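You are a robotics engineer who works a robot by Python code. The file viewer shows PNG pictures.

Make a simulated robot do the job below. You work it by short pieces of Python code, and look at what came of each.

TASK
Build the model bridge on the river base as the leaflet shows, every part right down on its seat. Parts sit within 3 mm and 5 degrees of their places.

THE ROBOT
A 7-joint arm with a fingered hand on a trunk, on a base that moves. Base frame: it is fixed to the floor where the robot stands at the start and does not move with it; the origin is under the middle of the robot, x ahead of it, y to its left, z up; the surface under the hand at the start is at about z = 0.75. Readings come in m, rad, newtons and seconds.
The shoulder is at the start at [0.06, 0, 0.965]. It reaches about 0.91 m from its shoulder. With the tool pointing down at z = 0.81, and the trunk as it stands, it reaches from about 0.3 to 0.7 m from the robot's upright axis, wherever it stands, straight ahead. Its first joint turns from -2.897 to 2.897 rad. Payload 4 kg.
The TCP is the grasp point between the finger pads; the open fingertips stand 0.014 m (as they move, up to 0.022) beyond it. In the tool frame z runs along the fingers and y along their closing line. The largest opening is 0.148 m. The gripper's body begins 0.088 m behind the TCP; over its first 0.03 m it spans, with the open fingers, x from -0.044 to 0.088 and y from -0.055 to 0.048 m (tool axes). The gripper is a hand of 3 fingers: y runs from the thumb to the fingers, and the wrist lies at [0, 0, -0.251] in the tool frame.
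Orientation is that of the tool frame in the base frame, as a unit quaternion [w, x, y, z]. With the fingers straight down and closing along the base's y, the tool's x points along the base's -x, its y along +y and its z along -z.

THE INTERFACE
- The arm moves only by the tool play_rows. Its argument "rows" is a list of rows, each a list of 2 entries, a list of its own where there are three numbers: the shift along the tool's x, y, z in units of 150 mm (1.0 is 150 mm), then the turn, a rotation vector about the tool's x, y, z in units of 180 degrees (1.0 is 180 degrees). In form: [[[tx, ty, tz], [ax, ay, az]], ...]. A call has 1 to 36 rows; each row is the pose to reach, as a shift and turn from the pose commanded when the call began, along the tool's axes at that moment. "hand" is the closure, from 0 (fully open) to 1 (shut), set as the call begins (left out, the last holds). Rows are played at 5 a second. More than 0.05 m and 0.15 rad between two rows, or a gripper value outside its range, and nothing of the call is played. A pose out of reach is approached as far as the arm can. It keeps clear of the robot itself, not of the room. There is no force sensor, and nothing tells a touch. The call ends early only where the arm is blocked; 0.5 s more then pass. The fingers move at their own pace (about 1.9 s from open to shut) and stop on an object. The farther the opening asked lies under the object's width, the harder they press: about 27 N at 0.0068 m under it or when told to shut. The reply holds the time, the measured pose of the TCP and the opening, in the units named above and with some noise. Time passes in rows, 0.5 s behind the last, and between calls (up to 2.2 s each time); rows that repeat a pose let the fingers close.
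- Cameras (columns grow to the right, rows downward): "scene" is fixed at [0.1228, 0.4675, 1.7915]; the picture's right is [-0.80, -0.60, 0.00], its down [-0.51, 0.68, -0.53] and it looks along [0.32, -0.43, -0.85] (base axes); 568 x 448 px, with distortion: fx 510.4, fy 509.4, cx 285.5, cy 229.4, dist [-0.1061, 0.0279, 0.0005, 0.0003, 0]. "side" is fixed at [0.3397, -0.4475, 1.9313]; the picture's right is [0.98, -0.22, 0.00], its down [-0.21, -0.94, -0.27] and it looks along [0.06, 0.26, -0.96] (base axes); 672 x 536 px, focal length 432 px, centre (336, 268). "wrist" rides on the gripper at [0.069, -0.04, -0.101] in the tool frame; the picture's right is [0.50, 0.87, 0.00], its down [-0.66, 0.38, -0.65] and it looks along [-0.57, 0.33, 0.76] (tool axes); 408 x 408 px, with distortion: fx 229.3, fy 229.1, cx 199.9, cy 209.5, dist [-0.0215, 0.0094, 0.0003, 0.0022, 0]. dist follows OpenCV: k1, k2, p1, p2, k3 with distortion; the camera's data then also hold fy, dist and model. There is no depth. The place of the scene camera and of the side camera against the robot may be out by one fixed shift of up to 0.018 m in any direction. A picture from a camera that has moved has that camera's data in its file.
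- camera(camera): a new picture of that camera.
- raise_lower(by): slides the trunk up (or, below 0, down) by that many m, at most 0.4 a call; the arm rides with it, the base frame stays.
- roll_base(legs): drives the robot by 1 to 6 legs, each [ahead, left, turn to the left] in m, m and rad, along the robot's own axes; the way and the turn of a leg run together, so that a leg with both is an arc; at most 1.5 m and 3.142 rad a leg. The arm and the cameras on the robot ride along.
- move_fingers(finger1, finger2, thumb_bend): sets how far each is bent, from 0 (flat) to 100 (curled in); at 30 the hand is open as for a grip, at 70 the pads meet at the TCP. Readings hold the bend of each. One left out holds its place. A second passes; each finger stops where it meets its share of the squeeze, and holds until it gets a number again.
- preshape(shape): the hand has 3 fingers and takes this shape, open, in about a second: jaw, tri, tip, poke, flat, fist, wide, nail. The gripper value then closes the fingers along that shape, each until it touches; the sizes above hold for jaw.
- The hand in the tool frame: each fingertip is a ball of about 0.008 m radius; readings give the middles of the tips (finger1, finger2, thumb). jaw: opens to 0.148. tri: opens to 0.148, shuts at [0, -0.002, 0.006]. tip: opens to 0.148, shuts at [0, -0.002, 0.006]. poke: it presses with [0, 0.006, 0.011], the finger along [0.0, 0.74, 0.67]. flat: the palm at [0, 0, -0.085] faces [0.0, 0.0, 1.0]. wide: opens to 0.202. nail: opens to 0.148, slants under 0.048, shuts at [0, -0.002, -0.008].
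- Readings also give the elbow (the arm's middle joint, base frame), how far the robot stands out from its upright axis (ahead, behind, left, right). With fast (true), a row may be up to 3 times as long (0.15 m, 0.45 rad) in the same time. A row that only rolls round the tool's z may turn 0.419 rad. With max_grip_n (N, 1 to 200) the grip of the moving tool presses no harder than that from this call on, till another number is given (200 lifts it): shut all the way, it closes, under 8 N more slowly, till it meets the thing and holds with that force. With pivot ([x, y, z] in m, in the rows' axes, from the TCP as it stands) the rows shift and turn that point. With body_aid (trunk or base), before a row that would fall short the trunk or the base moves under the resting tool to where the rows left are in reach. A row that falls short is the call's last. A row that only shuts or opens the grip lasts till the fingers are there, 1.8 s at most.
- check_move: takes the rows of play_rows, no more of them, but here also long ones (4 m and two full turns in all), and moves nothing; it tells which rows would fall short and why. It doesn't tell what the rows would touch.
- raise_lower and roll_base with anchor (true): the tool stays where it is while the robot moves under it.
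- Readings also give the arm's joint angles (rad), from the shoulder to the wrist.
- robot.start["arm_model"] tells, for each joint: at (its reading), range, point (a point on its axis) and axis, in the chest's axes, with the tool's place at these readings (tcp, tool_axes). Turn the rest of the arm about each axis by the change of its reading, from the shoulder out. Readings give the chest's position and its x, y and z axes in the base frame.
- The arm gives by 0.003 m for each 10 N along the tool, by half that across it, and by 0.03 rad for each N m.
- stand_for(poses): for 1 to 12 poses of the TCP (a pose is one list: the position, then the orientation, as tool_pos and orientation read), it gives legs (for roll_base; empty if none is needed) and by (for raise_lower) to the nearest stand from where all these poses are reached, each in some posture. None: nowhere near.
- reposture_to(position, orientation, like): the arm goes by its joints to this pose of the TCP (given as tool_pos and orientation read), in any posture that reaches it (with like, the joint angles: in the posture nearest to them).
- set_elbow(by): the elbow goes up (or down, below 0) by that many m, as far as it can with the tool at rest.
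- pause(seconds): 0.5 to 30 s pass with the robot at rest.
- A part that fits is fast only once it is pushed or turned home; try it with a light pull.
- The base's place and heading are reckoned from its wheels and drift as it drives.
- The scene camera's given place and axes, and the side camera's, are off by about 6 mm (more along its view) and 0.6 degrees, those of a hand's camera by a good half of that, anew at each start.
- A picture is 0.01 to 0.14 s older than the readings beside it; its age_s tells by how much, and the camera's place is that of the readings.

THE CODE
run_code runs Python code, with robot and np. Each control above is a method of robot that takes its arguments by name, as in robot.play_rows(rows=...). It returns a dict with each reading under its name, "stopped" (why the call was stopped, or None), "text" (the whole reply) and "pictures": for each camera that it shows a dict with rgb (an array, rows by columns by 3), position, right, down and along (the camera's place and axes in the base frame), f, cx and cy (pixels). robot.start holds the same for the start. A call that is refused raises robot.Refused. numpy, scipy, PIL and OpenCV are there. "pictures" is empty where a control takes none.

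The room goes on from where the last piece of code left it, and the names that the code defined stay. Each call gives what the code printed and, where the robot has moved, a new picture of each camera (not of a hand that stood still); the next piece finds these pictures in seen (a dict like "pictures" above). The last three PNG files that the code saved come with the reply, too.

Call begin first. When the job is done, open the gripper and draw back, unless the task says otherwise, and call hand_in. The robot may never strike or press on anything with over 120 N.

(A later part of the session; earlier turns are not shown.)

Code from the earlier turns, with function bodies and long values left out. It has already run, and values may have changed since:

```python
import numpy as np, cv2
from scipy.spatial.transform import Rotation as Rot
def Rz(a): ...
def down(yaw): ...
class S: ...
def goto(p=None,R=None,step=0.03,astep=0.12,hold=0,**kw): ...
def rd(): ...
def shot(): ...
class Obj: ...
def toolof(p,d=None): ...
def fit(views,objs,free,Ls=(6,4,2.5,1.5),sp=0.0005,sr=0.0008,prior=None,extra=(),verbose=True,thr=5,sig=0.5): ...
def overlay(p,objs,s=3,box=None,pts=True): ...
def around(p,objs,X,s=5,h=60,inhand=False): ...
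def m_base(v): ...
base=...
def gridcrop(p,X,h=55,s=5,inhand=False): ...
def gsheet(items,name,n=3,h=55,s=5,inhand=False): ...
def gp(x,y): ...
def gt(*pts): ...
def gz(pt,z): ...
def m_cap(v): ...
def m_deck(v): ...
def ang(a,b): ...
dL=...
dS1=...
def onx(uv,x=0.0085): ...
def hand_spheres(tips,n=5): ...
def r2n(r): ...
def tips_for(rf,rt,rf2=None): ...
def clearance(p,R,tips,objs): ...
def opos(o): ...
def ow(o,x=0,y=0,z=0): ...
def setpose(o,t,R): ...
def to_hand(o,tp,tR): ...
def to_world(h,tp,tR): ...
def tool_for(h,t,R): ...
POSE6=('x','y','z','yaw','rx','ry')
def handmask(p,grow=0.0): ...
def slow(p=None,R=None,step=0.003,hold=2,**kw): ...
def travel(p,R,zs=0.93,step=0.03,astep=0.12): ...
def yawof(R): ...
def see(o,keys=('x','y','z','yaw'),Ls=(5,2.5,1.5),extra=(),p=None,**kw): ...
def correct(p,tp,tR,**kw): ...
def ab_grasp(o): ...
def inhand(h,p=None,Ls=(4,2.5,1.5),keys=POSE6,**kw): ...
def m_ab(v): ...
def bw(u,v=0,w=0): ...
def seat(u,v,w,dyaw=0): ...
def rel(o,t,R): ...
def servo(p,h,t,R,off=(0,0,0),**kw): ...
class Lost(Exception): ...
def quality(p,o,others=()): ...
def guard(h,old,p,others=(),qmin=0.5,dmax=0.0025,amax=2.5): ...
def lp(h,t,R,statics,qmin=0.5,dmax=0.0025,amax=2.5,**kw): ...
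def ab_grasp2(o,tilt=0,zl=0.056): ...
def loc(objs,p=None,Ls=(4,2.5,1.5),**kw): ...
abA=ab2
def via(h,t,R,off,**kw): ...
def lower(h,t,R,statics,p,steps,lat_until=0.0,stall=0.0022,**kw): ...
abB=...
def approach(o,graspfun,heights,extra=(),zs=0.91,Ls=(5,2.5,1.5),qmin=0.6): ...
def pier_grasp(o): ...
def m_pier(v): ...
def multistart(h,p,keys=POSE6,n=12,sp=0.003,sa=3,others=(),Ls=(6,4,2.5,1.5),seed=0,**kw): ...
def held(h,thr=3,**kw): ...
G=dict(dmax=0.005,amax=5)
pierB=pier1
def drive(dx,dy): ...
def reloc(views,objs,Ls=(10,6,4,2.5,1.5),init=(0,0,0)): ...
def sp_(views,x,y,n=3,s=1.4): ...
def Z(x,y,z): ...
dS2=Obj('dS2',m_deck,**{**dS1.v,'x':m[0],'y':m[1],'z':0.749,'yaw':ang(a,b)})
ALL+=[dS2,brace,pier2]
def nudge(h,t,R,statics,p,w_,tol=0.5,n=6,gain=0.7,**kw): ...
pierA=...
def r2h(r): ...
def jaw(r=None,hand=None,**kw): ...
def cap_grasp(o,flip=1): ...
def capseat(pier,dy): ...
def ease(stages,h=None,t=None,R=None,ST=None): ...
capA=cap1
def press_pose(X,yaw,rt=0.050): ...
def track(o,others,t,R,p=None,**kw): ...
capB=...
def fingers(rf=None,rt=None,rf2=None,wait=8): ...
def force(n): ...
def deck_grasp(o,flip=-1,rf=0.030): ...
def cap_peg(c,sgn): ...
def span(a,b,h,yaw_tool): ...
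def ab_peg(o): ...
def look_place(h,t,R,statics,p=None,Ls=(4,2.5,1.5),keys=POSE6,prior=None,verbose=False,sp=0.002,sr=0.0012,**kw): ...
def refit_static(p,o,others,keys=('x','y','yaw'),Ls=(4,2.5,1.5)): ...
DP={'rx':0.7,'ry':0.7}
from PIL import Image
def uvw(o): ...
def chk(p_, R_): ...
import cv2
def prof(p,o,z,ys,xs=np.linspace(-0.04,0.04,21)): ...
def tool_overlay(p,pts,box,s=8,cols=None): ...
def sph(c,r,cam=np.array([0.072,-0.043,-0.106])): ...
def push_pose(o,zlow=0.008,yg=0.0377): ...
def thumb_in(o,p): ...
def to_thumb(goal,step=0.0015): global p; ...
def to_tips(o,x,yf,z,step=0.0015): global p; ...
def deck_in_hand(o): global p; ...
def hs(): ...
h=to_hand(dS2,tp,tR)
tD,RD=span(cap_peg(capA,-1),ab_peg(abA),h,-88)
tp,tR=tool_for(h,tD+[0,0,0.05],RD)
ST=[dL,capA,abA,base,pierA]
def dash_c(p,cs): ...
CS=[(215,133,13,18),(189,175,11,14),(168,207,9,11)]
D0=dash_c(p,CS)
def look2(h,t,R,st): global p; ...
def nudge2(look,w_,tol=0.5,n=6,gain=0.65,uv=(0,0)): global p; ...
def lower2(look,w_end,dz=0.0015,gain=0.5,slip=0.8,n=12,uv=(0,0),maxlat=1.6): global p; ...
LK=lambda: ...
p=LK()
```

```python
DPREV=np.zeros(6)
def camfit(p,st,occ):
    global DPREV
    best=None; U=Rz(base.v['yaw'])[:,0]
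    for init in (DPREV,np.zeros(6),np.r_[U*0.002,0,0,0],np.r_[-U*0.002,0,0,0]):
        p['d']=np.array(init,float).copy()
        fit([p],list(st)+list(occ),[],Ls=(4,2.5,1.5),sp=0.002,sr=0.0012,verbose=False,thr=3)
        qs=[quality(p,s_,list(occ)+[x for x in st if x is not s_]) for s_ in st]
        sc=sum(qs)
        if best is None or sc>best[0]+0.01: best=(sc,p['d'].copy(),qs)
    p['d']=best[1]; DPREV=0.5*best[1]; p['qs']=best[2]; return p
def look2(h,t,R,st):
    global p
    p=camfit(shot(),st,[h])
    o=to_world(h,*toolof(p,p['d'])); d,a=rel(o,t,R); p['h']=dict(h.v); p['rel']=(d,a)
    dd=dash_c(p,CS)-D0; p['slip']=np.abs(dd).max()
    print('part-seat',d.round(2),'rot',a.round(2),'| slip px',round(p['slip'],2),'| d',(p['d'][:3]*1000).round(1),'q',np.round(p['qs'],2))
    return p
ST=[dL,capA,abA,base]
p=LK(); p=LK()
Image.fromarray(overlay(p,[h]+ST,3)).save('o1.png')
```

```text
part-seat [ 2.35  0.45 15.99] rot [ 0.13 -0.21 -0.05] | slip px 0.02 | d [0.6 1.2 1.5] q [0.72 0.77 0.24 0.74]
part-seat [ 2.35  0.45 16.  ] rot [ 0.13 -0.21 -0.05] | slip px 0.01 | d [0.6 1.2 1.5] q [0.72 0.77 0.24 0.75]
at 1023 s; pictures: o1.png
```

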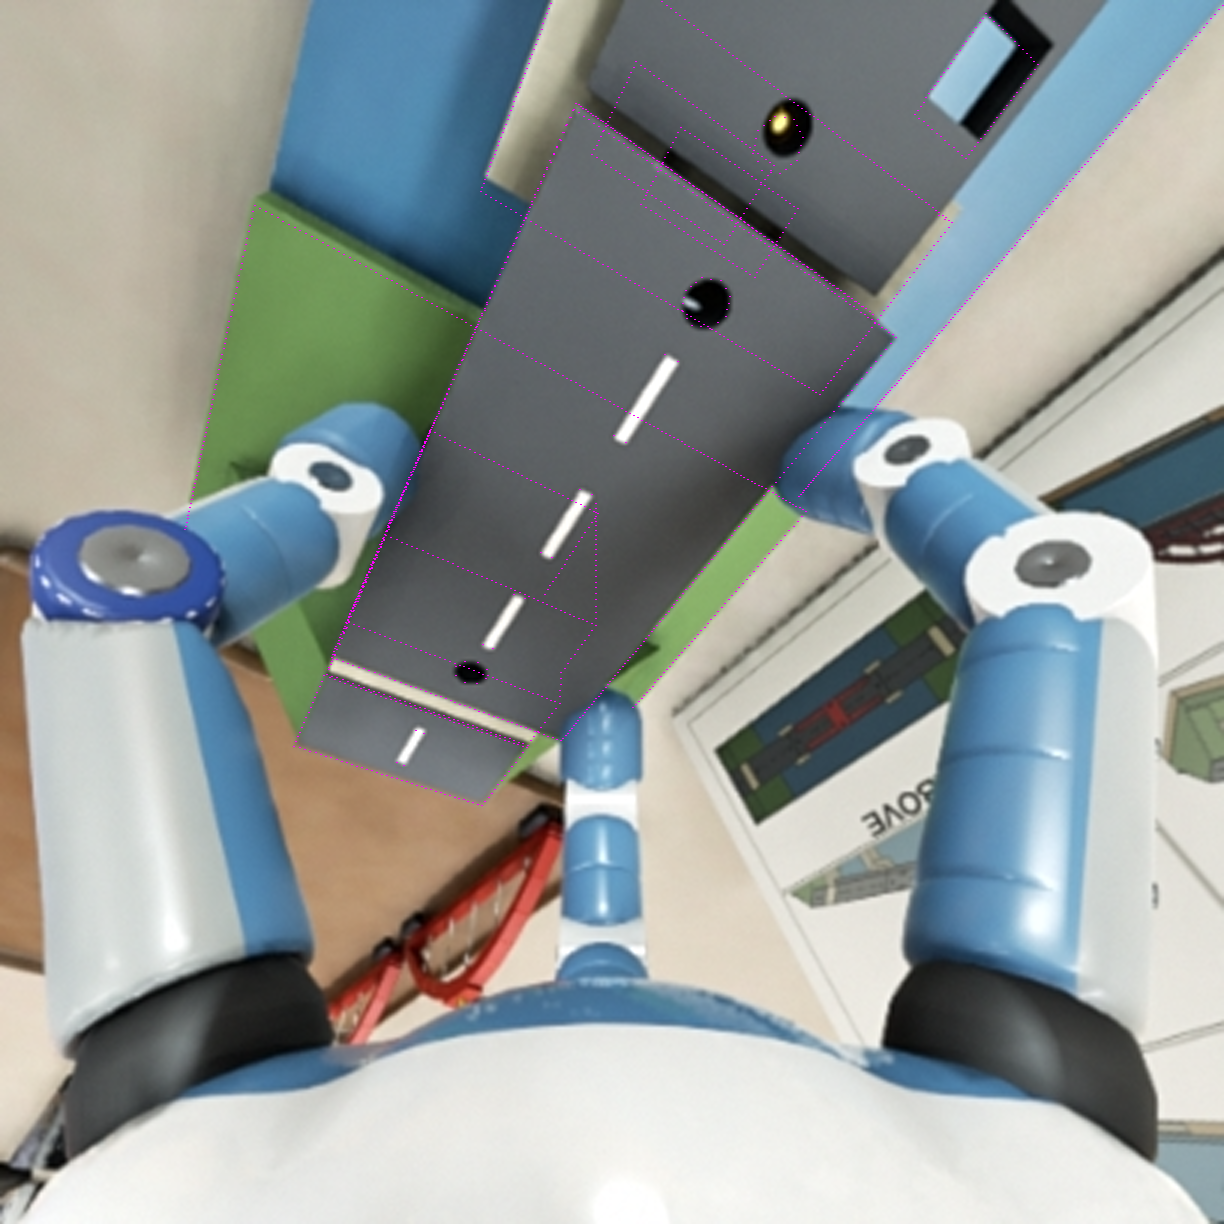

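```python
src=open('lib_fit.py').read(); a=src.index('def fit('); b=src.index('def overlay(')
s_=src[a:b].replace('thr=5,sig=0.5):','thr=5,sig=0.5,d0=None):').replace("    def setv(x):","    if d0 is not None: x[n:]=(np.array(d0,float).reshape(-1,6)/np.r_[[sp]*3,[sr]*3]).ravel()\n    def setv(x):")
exec(s_)
def camfit(p,st,occ):
    global DPREV
    best=None; U=Rz(base.v['yaw'])[:,0]
    for init in (DPREV,np.r_[U*0.002,0,0,0],np.r_[-U*0.002,0,0,0],np.r_[0,0,0.0015,0,0,0],np.r_[0,0,-0.0015,0,0,0]):
        fit([p],list(st),[],Ls=(4,2.5,1.5),sp=0.002,sr=0.0012,verbose=False,thr=3,extra=occ,d0=init)
        qs=[quality(p,s_,list(occ)+[x for x in st if x is not s_]) for s_ in st]
        sc=sum(qs)
        if best is None or sc>best[0]+0.01: best=(sc,p['d'].copy(),qs)
    p['d']=best[1]; DPREV=0.5*best[1]; p['qs']=best[2]; return p
DPREV=np.zeros(6)
p=LK(); p=LK()
Image.fromarray(overlay(p,[h]+ST,3)).save('o1.png')
```

```text
part-seat [-0.12  0.39 15.34] rot [ 0.08 -0.34 -0.08] | slip px 0.02 | d [ 0.6 -1.5  1. ] q [0.96 0.91 0.82 0.85]
part-seat [-0.11  0.39 15.34] rot [ 0.08 -0.34 -0.08] | slip px 0.02 | d [ 0.6 -1.5  1. ] q [0.96 0.88 0.82 0.86]
at 1023 s; pictures: o1.png
```

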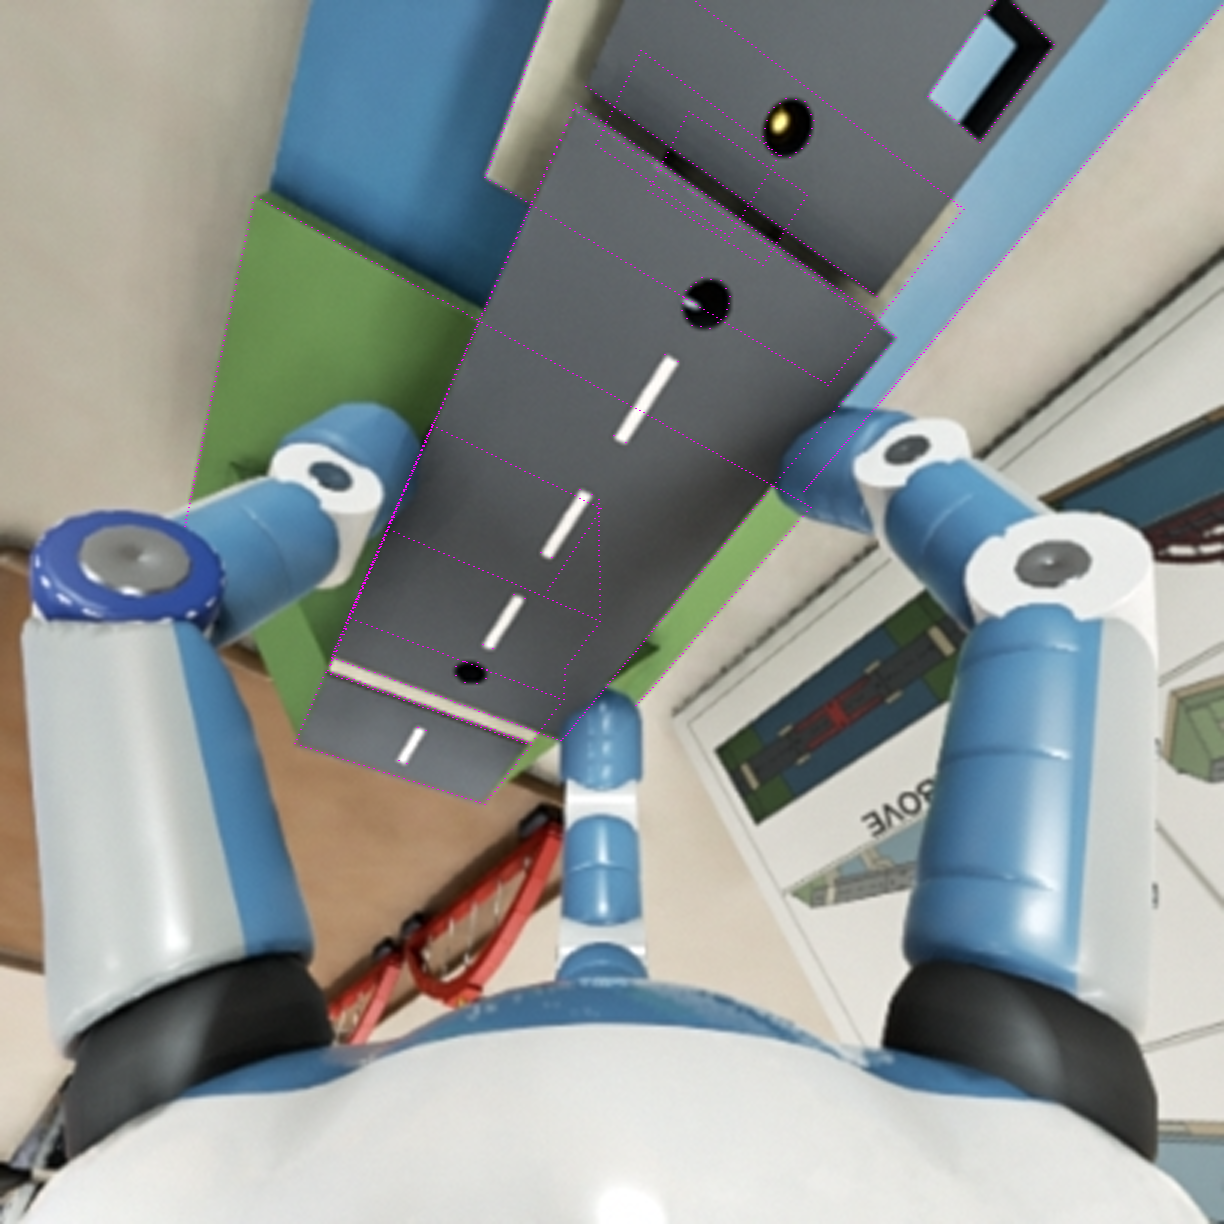

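```python
ok=lower2(LK,0.004,uv=(0.3,0),gain=0.45); print(ok)
Image.fromarray(overlay(p,[h]+ST,3)).save('o1.png')
```

```text
part-seat [ 0.11  0.33 13.6 ] rot [ 0.05 -0.29 -0.1 ] | slip px 0.03 | d [0.2 0.3 0.9] q [0.92 0.95 0.86 0.86]
part-seat [-0.61 -0.36 12.18] rot [ 0.08 -0.34 -0.09] | slip px 0.02 | d [ 1.5 -1.3 -0.4] q [0.95 0.91 0.98 0.85]
part-seat [-0.41 -0.42 10.55] rot [ 0.1  -0.38 -0.06] | slip px 0.02 | d [-0.2 -1.   0. ] q [0.95 0.93 0.91 0.86]
part-seat [0.94 0.09 9.46] rot [ 0.07 -0.3  -0.09] | slip px 0.03 | d [ 0.6 -2.   0.3] q [0.99 0.86 0.96 0.85]
part-seat [ 1.17 -0.65  6.84] rot [ 0.09 -0.33 -0.09] | slip px 0.02 | d [-0.1 -0.9  0.3] q [1.   0.95 0.92 0.85]
part-seat [ 0.83 -0.05  6.05] rot [ 0.05 -0.27 -0.11] | slip px 0.17 | d [ 0.  -0.   0.6] q [0.95 0.85 0.94 0.86]
part-seat [0.7  0.23 5.41] rot [ 0.07 -0.28 -0.06] | slip px 0.14 | d [ 0.  -1.5 -0.1] q [0.99 0.92 0.85 0.85]
part-seat [0.46 0.67 3.55] rot [ 0.05 -0.31 -0.07] | slip px 0.04 | d [ 0.  -1.9 -0.2] q [0.96 0.75 1.   0.87]
True
at 1030 s; pictures: scene, wrist, side, o1.png
```

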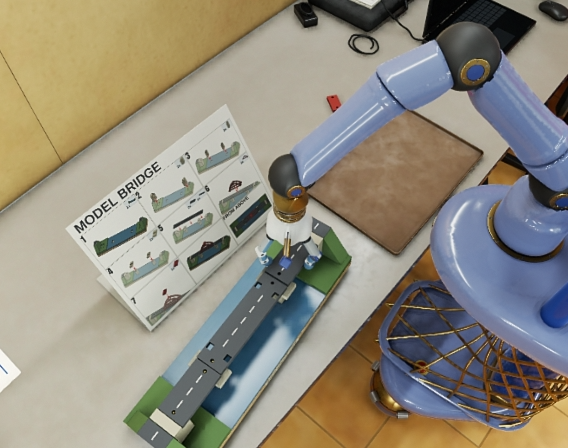

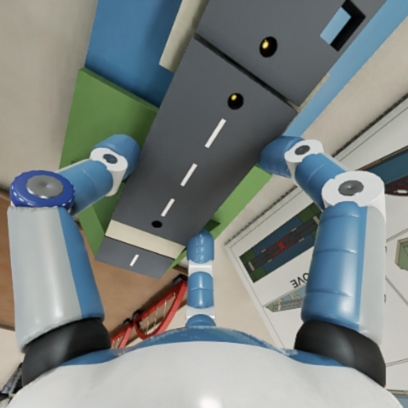

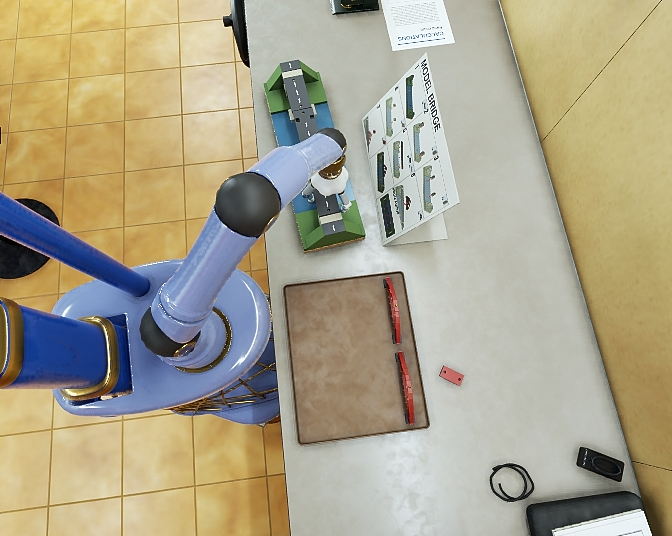

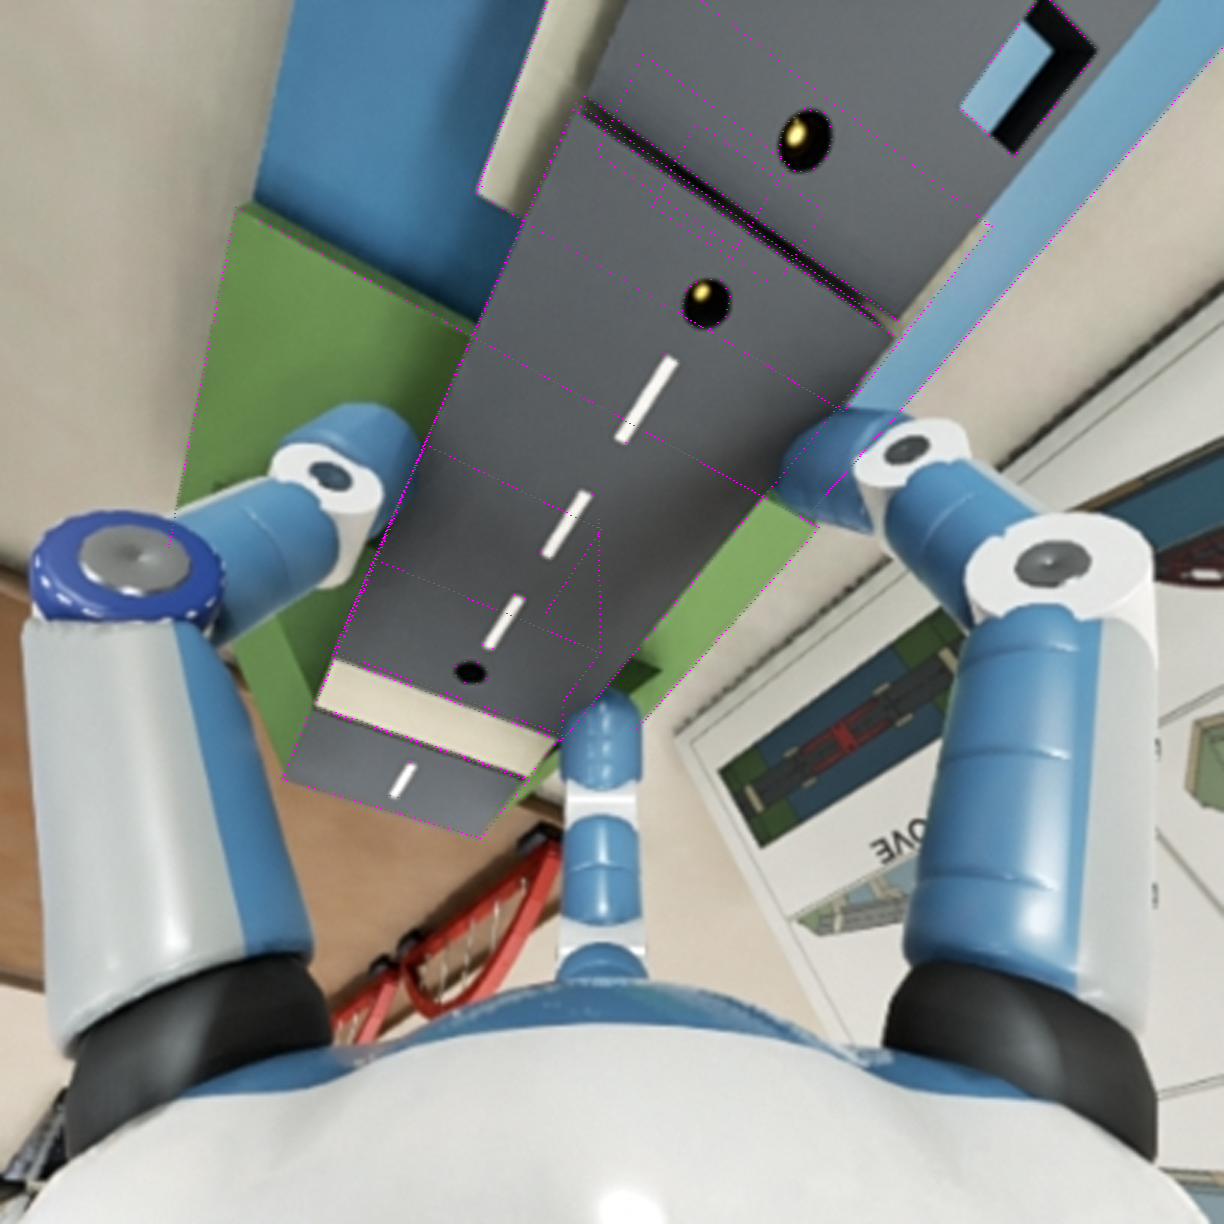

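```python
ok=lower2(LK,0.0004,uv=(0.0,0),gain=0.35,n=5); print(ok)
a=overlay(p,[h]+ST,2)
if ok:
    force(2); robot.pause(seconds=1.5); rd()
    fingers(0.060,None)
    fingers(None,0.060); robot.pause(seconds=1.0); rd(); print((np.array(S.last['fingertips'])*1000).round(1))
q=shot(); b=overlay(q,ST,2)
Image.fromarray(np.hstack([a,b])).save('o1.png')
```

```text
part-seat [ 0.03 -0.12  2.39] rot [ 0.05 -0.29 -0.09] | slip px 0.12 | d [ 0.9 -1.3 -0.5] q [0.96 0.79 0.79 0.86]
part-seat [ 0.24 -0.26  0.66] rot [ 0.04 -0.3  -0.08] | slip px 0.13 | d [-0.1 -0.4  1.4] q [0.97 0.9  0.88 0.85]
True
fingers r mm [60.9 60.4 47.8] z [7.1 7.2 7. ] bend [42.0, 42.0, 50.0] waited 3
fingers r mm [61.6 61.5 60.9] z [5.6 7.3 7.1] bend [41.0, 41.0, 41.0] waited 3
[[ 53.2  31.1   5.6]
 [-53.3  30.7   7.3]
 [  0.4 -60.9   7.1]]
at 1041 s; pictures: scene, wrist, side, o1.png
```

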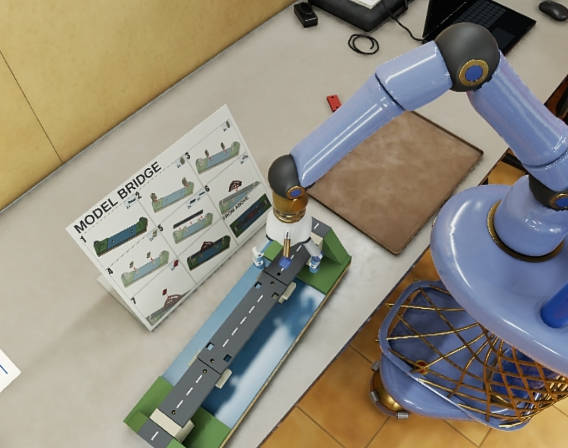

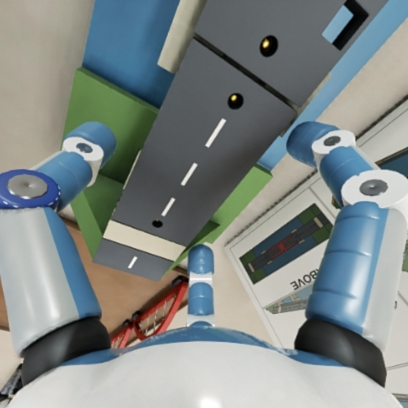

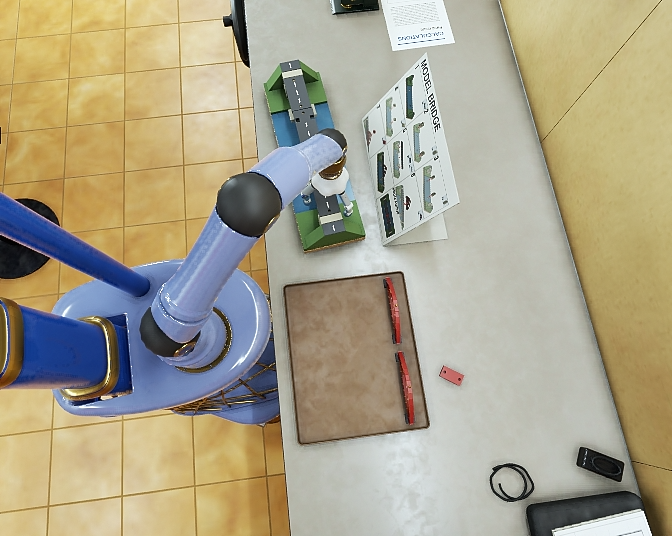

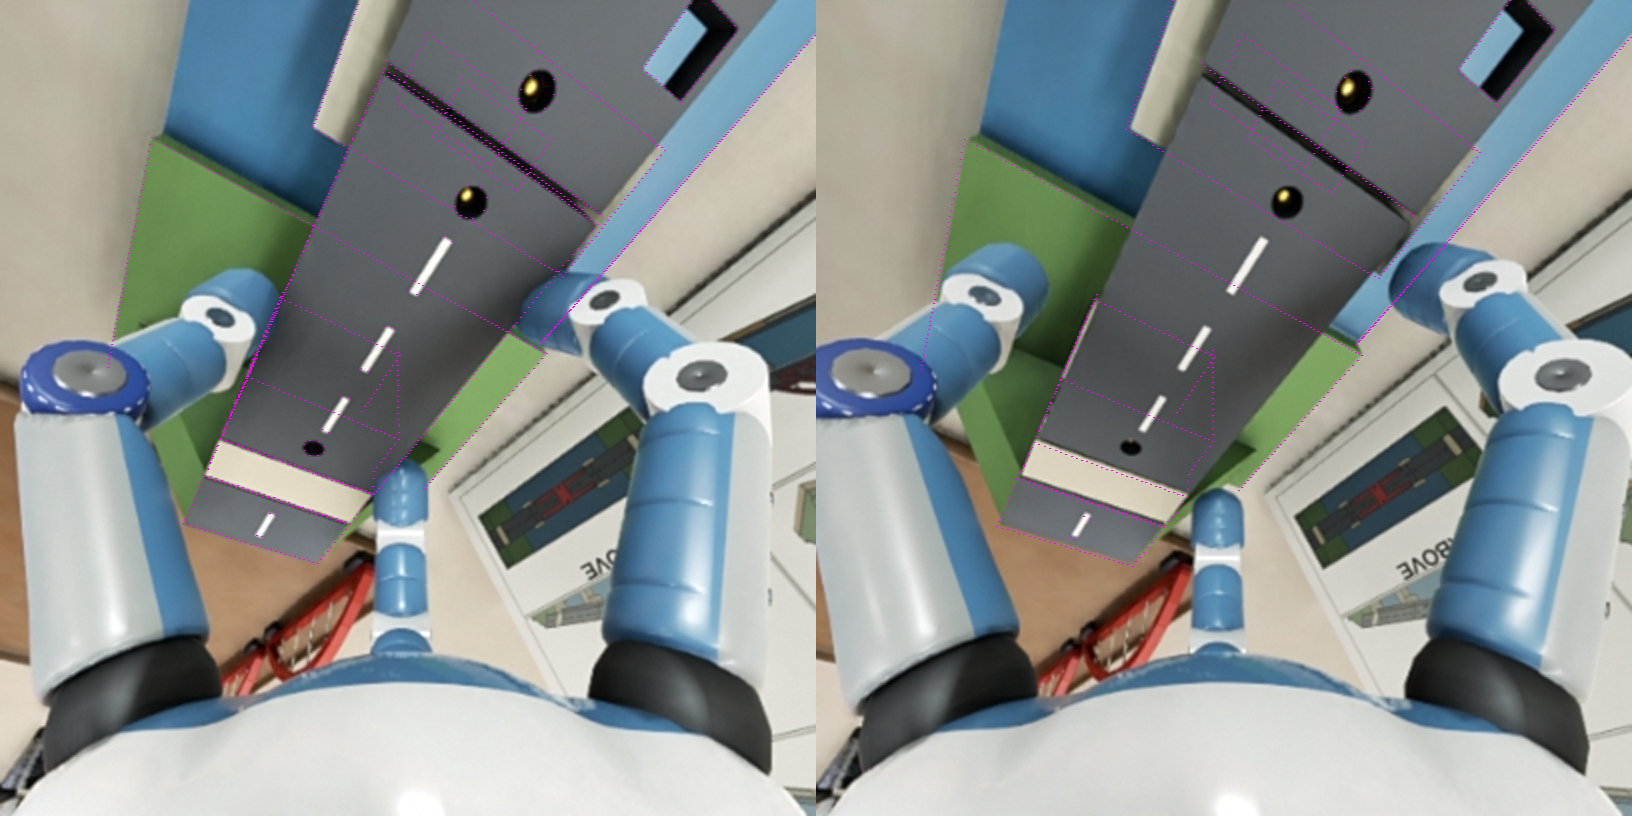

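```python
force(10)
slow(S.p+[0,0,0.02],step=0.002)
goto(S.p+[0,0,0.025],S.R,step=0.006,hold=2)
dS2.v['hr']=dS1.v['hr']=0.00362
setpose(dS2,tD,RD); dS2.v['bottom']=0
if dS2 not in ALL: ALL.append(dS2)
fingers(0.075,0.075)
V=[shot()]
travel(np.array([0.35,0.05,0.905]),down(-30),0.92); goto(hold=2); V.append(shot())
travel(np.array([0.44,0.04,0.905]),down(-190),0.92); goto(hold=2); V.append(shot())
BR=[base,abA,abB,pierA,pierB,capA,capB,dS1,dL,dS2]
fit(V,BR,[(o,k) for o in (dS2,dL) for k in POSE6],Ls=(4,2.5,1.5),thr=3,sp=0.001,prior={'rx':0.5,'ry':0.5})
for o in BR[1:]: print(o.name,uvw(o))
Image.fromarray(np.hstack([overlay(q,BR,2) for q in V[1:3]])).save('o1.png')
```

```text
fingers r mm [76.6 76.7 75.6] z [5.7 6.3 6.8] bend [33.0, 33.0, 33.0] waited 3
edges 1550 rms 0.231 | dS2.x=426.42(0.06) dS2.y=53.87(0.06) dS2.z=847.35(0.09) dS2.yaw=-88.66(0.06) dS2.rx=0.23(0.13) dS2.ry=-0.09(0.10) dL.x=421.12(0.18) dL.y=221.23(0.09) dL.z=847.57(0.37) dL.yaw=91.70(0.10) dL.rx=-0.05(0.18) dL.ry=-0.04(0.24)
abA (array([-225.6,    0.1,   29.4]), np.float64(0.15), np.float64(0.03), np.float64(-0.23))
abB (array([225.3,   0.2,  28.9]), np.float64(0.22), np.float64(0.07), np.float64(-0.2))
pierA (array([-110.1,    0. ,   21.2]), np.float64(0.0), np.float64(0.0), np.float64(0.0))
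pierB (array([109.9,   0. ,  22. ]), np.float64(0.11), np.float64(0.12), np.float64(-0.06))
capA (array([-110. ,    0.2,   83.5]), np.float64(1.2), np.float64(0.02), np.float64(0.04))
capB (array([109.8,   0.9,  83.5]), np.float64(-0.3), np.float64(-0.68), np.float64(0.03))
dS1 (array([167.4,   1.2,  97.6]), np.float64(-0.15), np.float64(0.28), np.float64(-0.43))
dL (array([-0.4, -0.1, 97.6]), np.float64(0.04), -0.05, -0.04)
dS2 (array([-167.9,   -0.6,   97.3]), np.float64(-0.32), 0.23, -0.09)
at 1058 s; pictures: scene, wrist, side, o1.png
```

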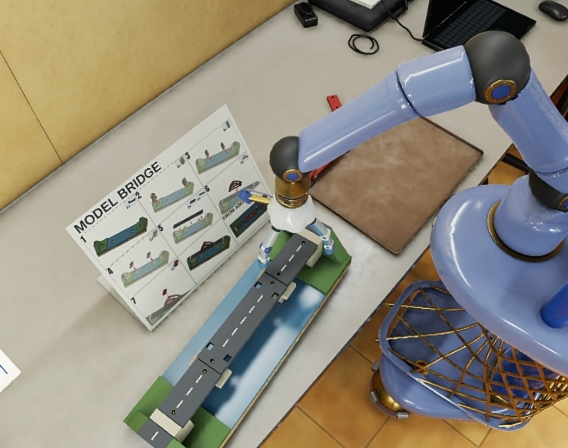

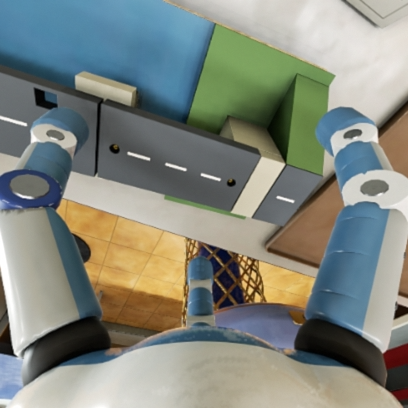

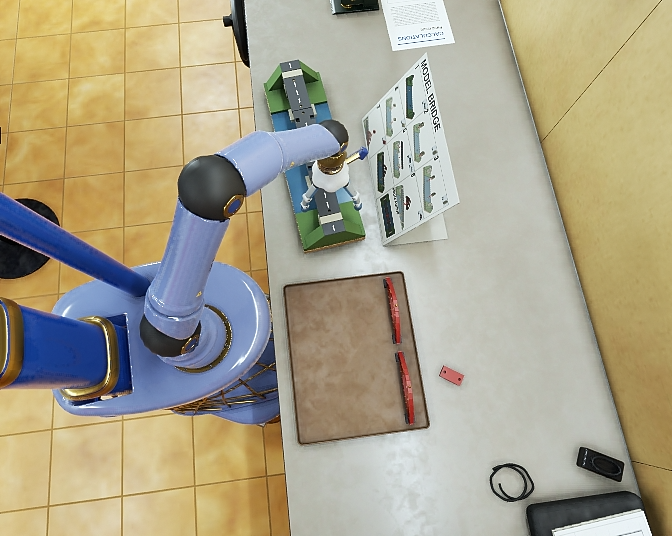

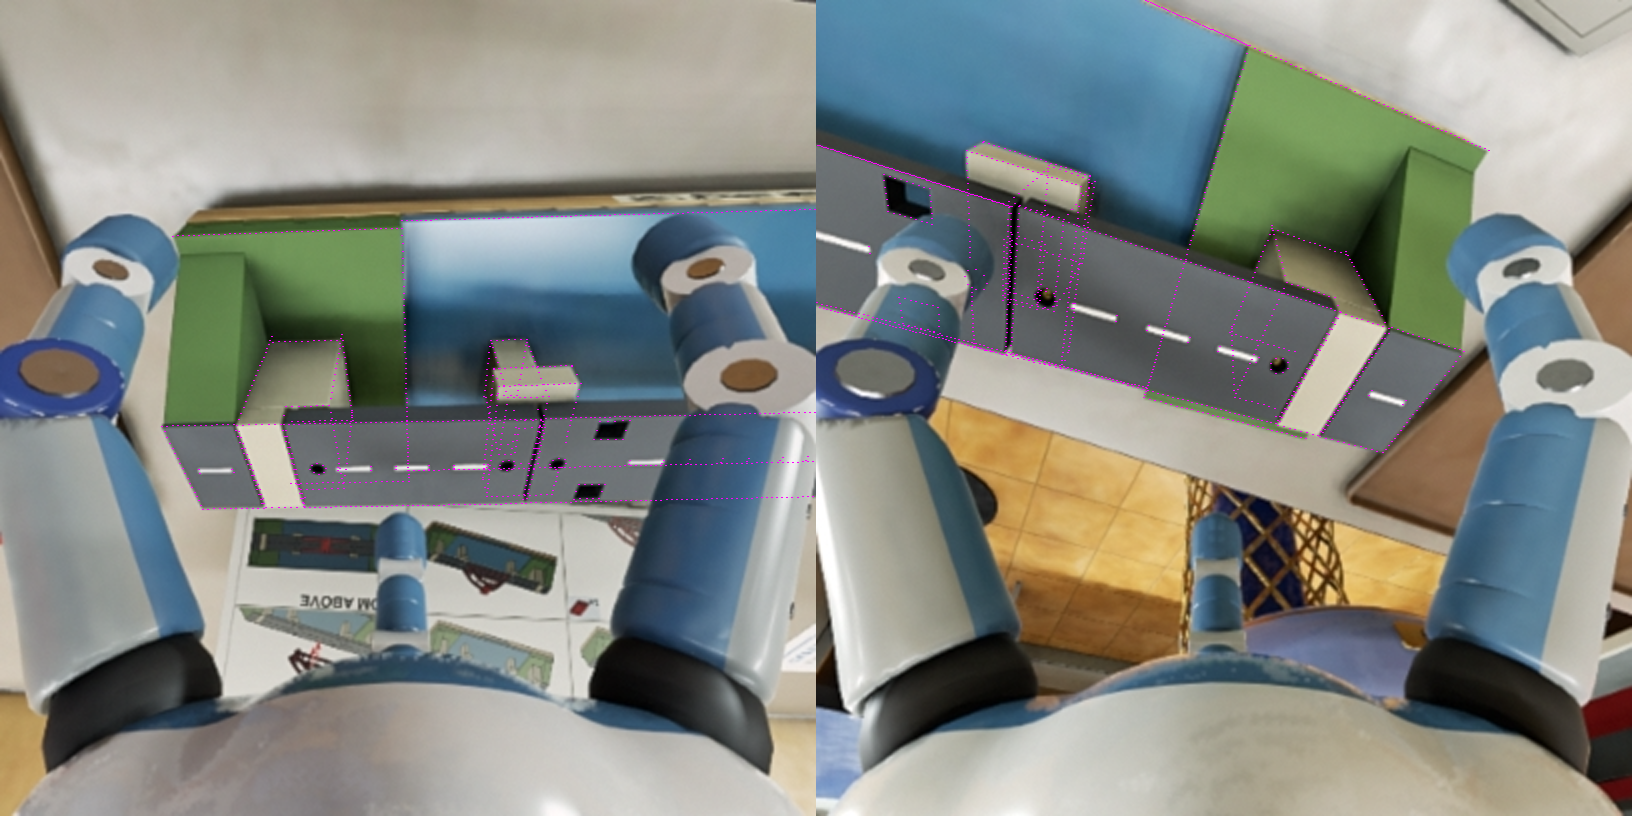

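```python
A1=np.array([0.546,-0.276,0.79])
def tilted(yaw,t):
    R=down(yaw); ax=R@np.array([0.5,0.866,0]); return Rot.from_rotvec(ax*np.radians(t)).as_matrix()@R
R=tilted(-35,20); 
if R[0,2]<0: R=tilted(-35,-20); SG=-1
else: SG=1
print(R.round(2))
CAMT=np.array([0.072,-0.043,-0.106])
def campose(X,R,dist,uv):
    r=R@np.array([0.5,0.866,0]); al=R@np.array([-0.57,0.33,0.76]); dn=R@np.array([-0.66,0.38,-0.65])
    v=al+r*(uv[0]-200)/229+dn*(uv[1]-209)/229; v/=np.linalg.norm(v)
    return X-v*dist-R@CAMT
pp=campose(A1,R,0.20,(200,150)); print(pp, [(pp+R@t).round(3) for t in tips_for(0.075,0.075)])
travel(np.array([0.42,-0.2,0.92]),down(-35),0.93)
```

```text
[[-0.77  0.54  0.34]
 [ 0.57  0.82 -0.03]
 [-0.3   0.17 -0.94]]
[ 0.5162 -0.2723  0.8567] [array([ 0.489, -0.205,  0.838]), array([ 0.588, -0.279,  0.877]), array([ 0.477, -0.334,  0.838])]
at 1063 s; pictures: scene, wrist, side
```

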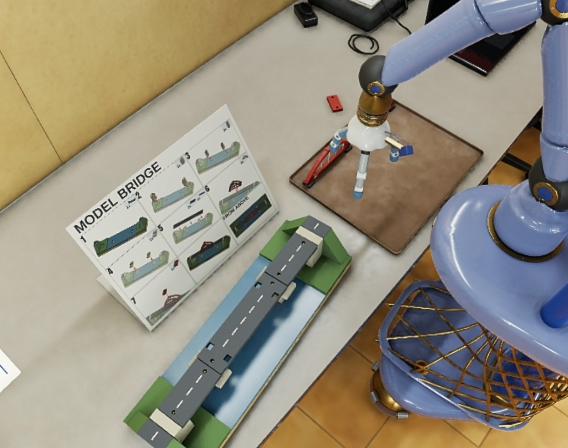

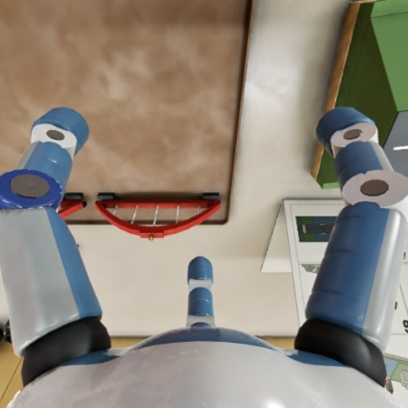

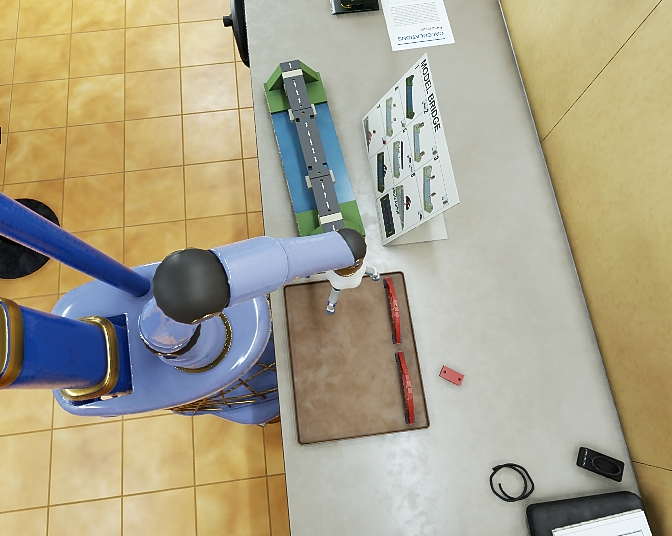

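```python
pp=campose(A1,R,0.22,(200,185)); print(pp, [(pp+R@t).round(3) for t in tips_for(0.075,0.075)])
goto(np.r_[pp[:2],0.91],R,step=0.012,astep=0.08,hold=0); goto(pp,R,step=0.008,hold=3); Va=shot()
goto(np.r_[pp[:2],0.89],R,step=0.010,hold=0)
goto(np.array([0.545,-0.29,0.865]),down(-95),step=0.010,astep=0.1,hold=3); Vb=shot()
goto(np.array([0.555,-0.31,0.87]),down(-160),step=0.010,astep=0.1,hold=3); Vc=shot()
def big(p,s,box): return cv2.resize(p['rgb'][box[1]:box[3],box[0]:box[2]],None,fx=s,fy=s,interpolation=cv2.INTER_CUBIC)
Image.fromarray(big(Va,6,(70,110,330,270))).save('o1.png')
Image.fromarray(big(Vb,4,(50,0,358,330))).save('o2.png')
Image.fromarray(big(Vc,4,(50,0,358,330))).save('o3.png')
```

```text
[ 0.4813 -0.2693  0.8454] [array([ 0.454, -0.202,  0.827]), array([ 0.554, -0.276,  0.865]), array([ 0.443, -0.331,  0.827])]
at 1075 s; pictures: scene, wrist, side, o1.png, o2.png, o3.png
```

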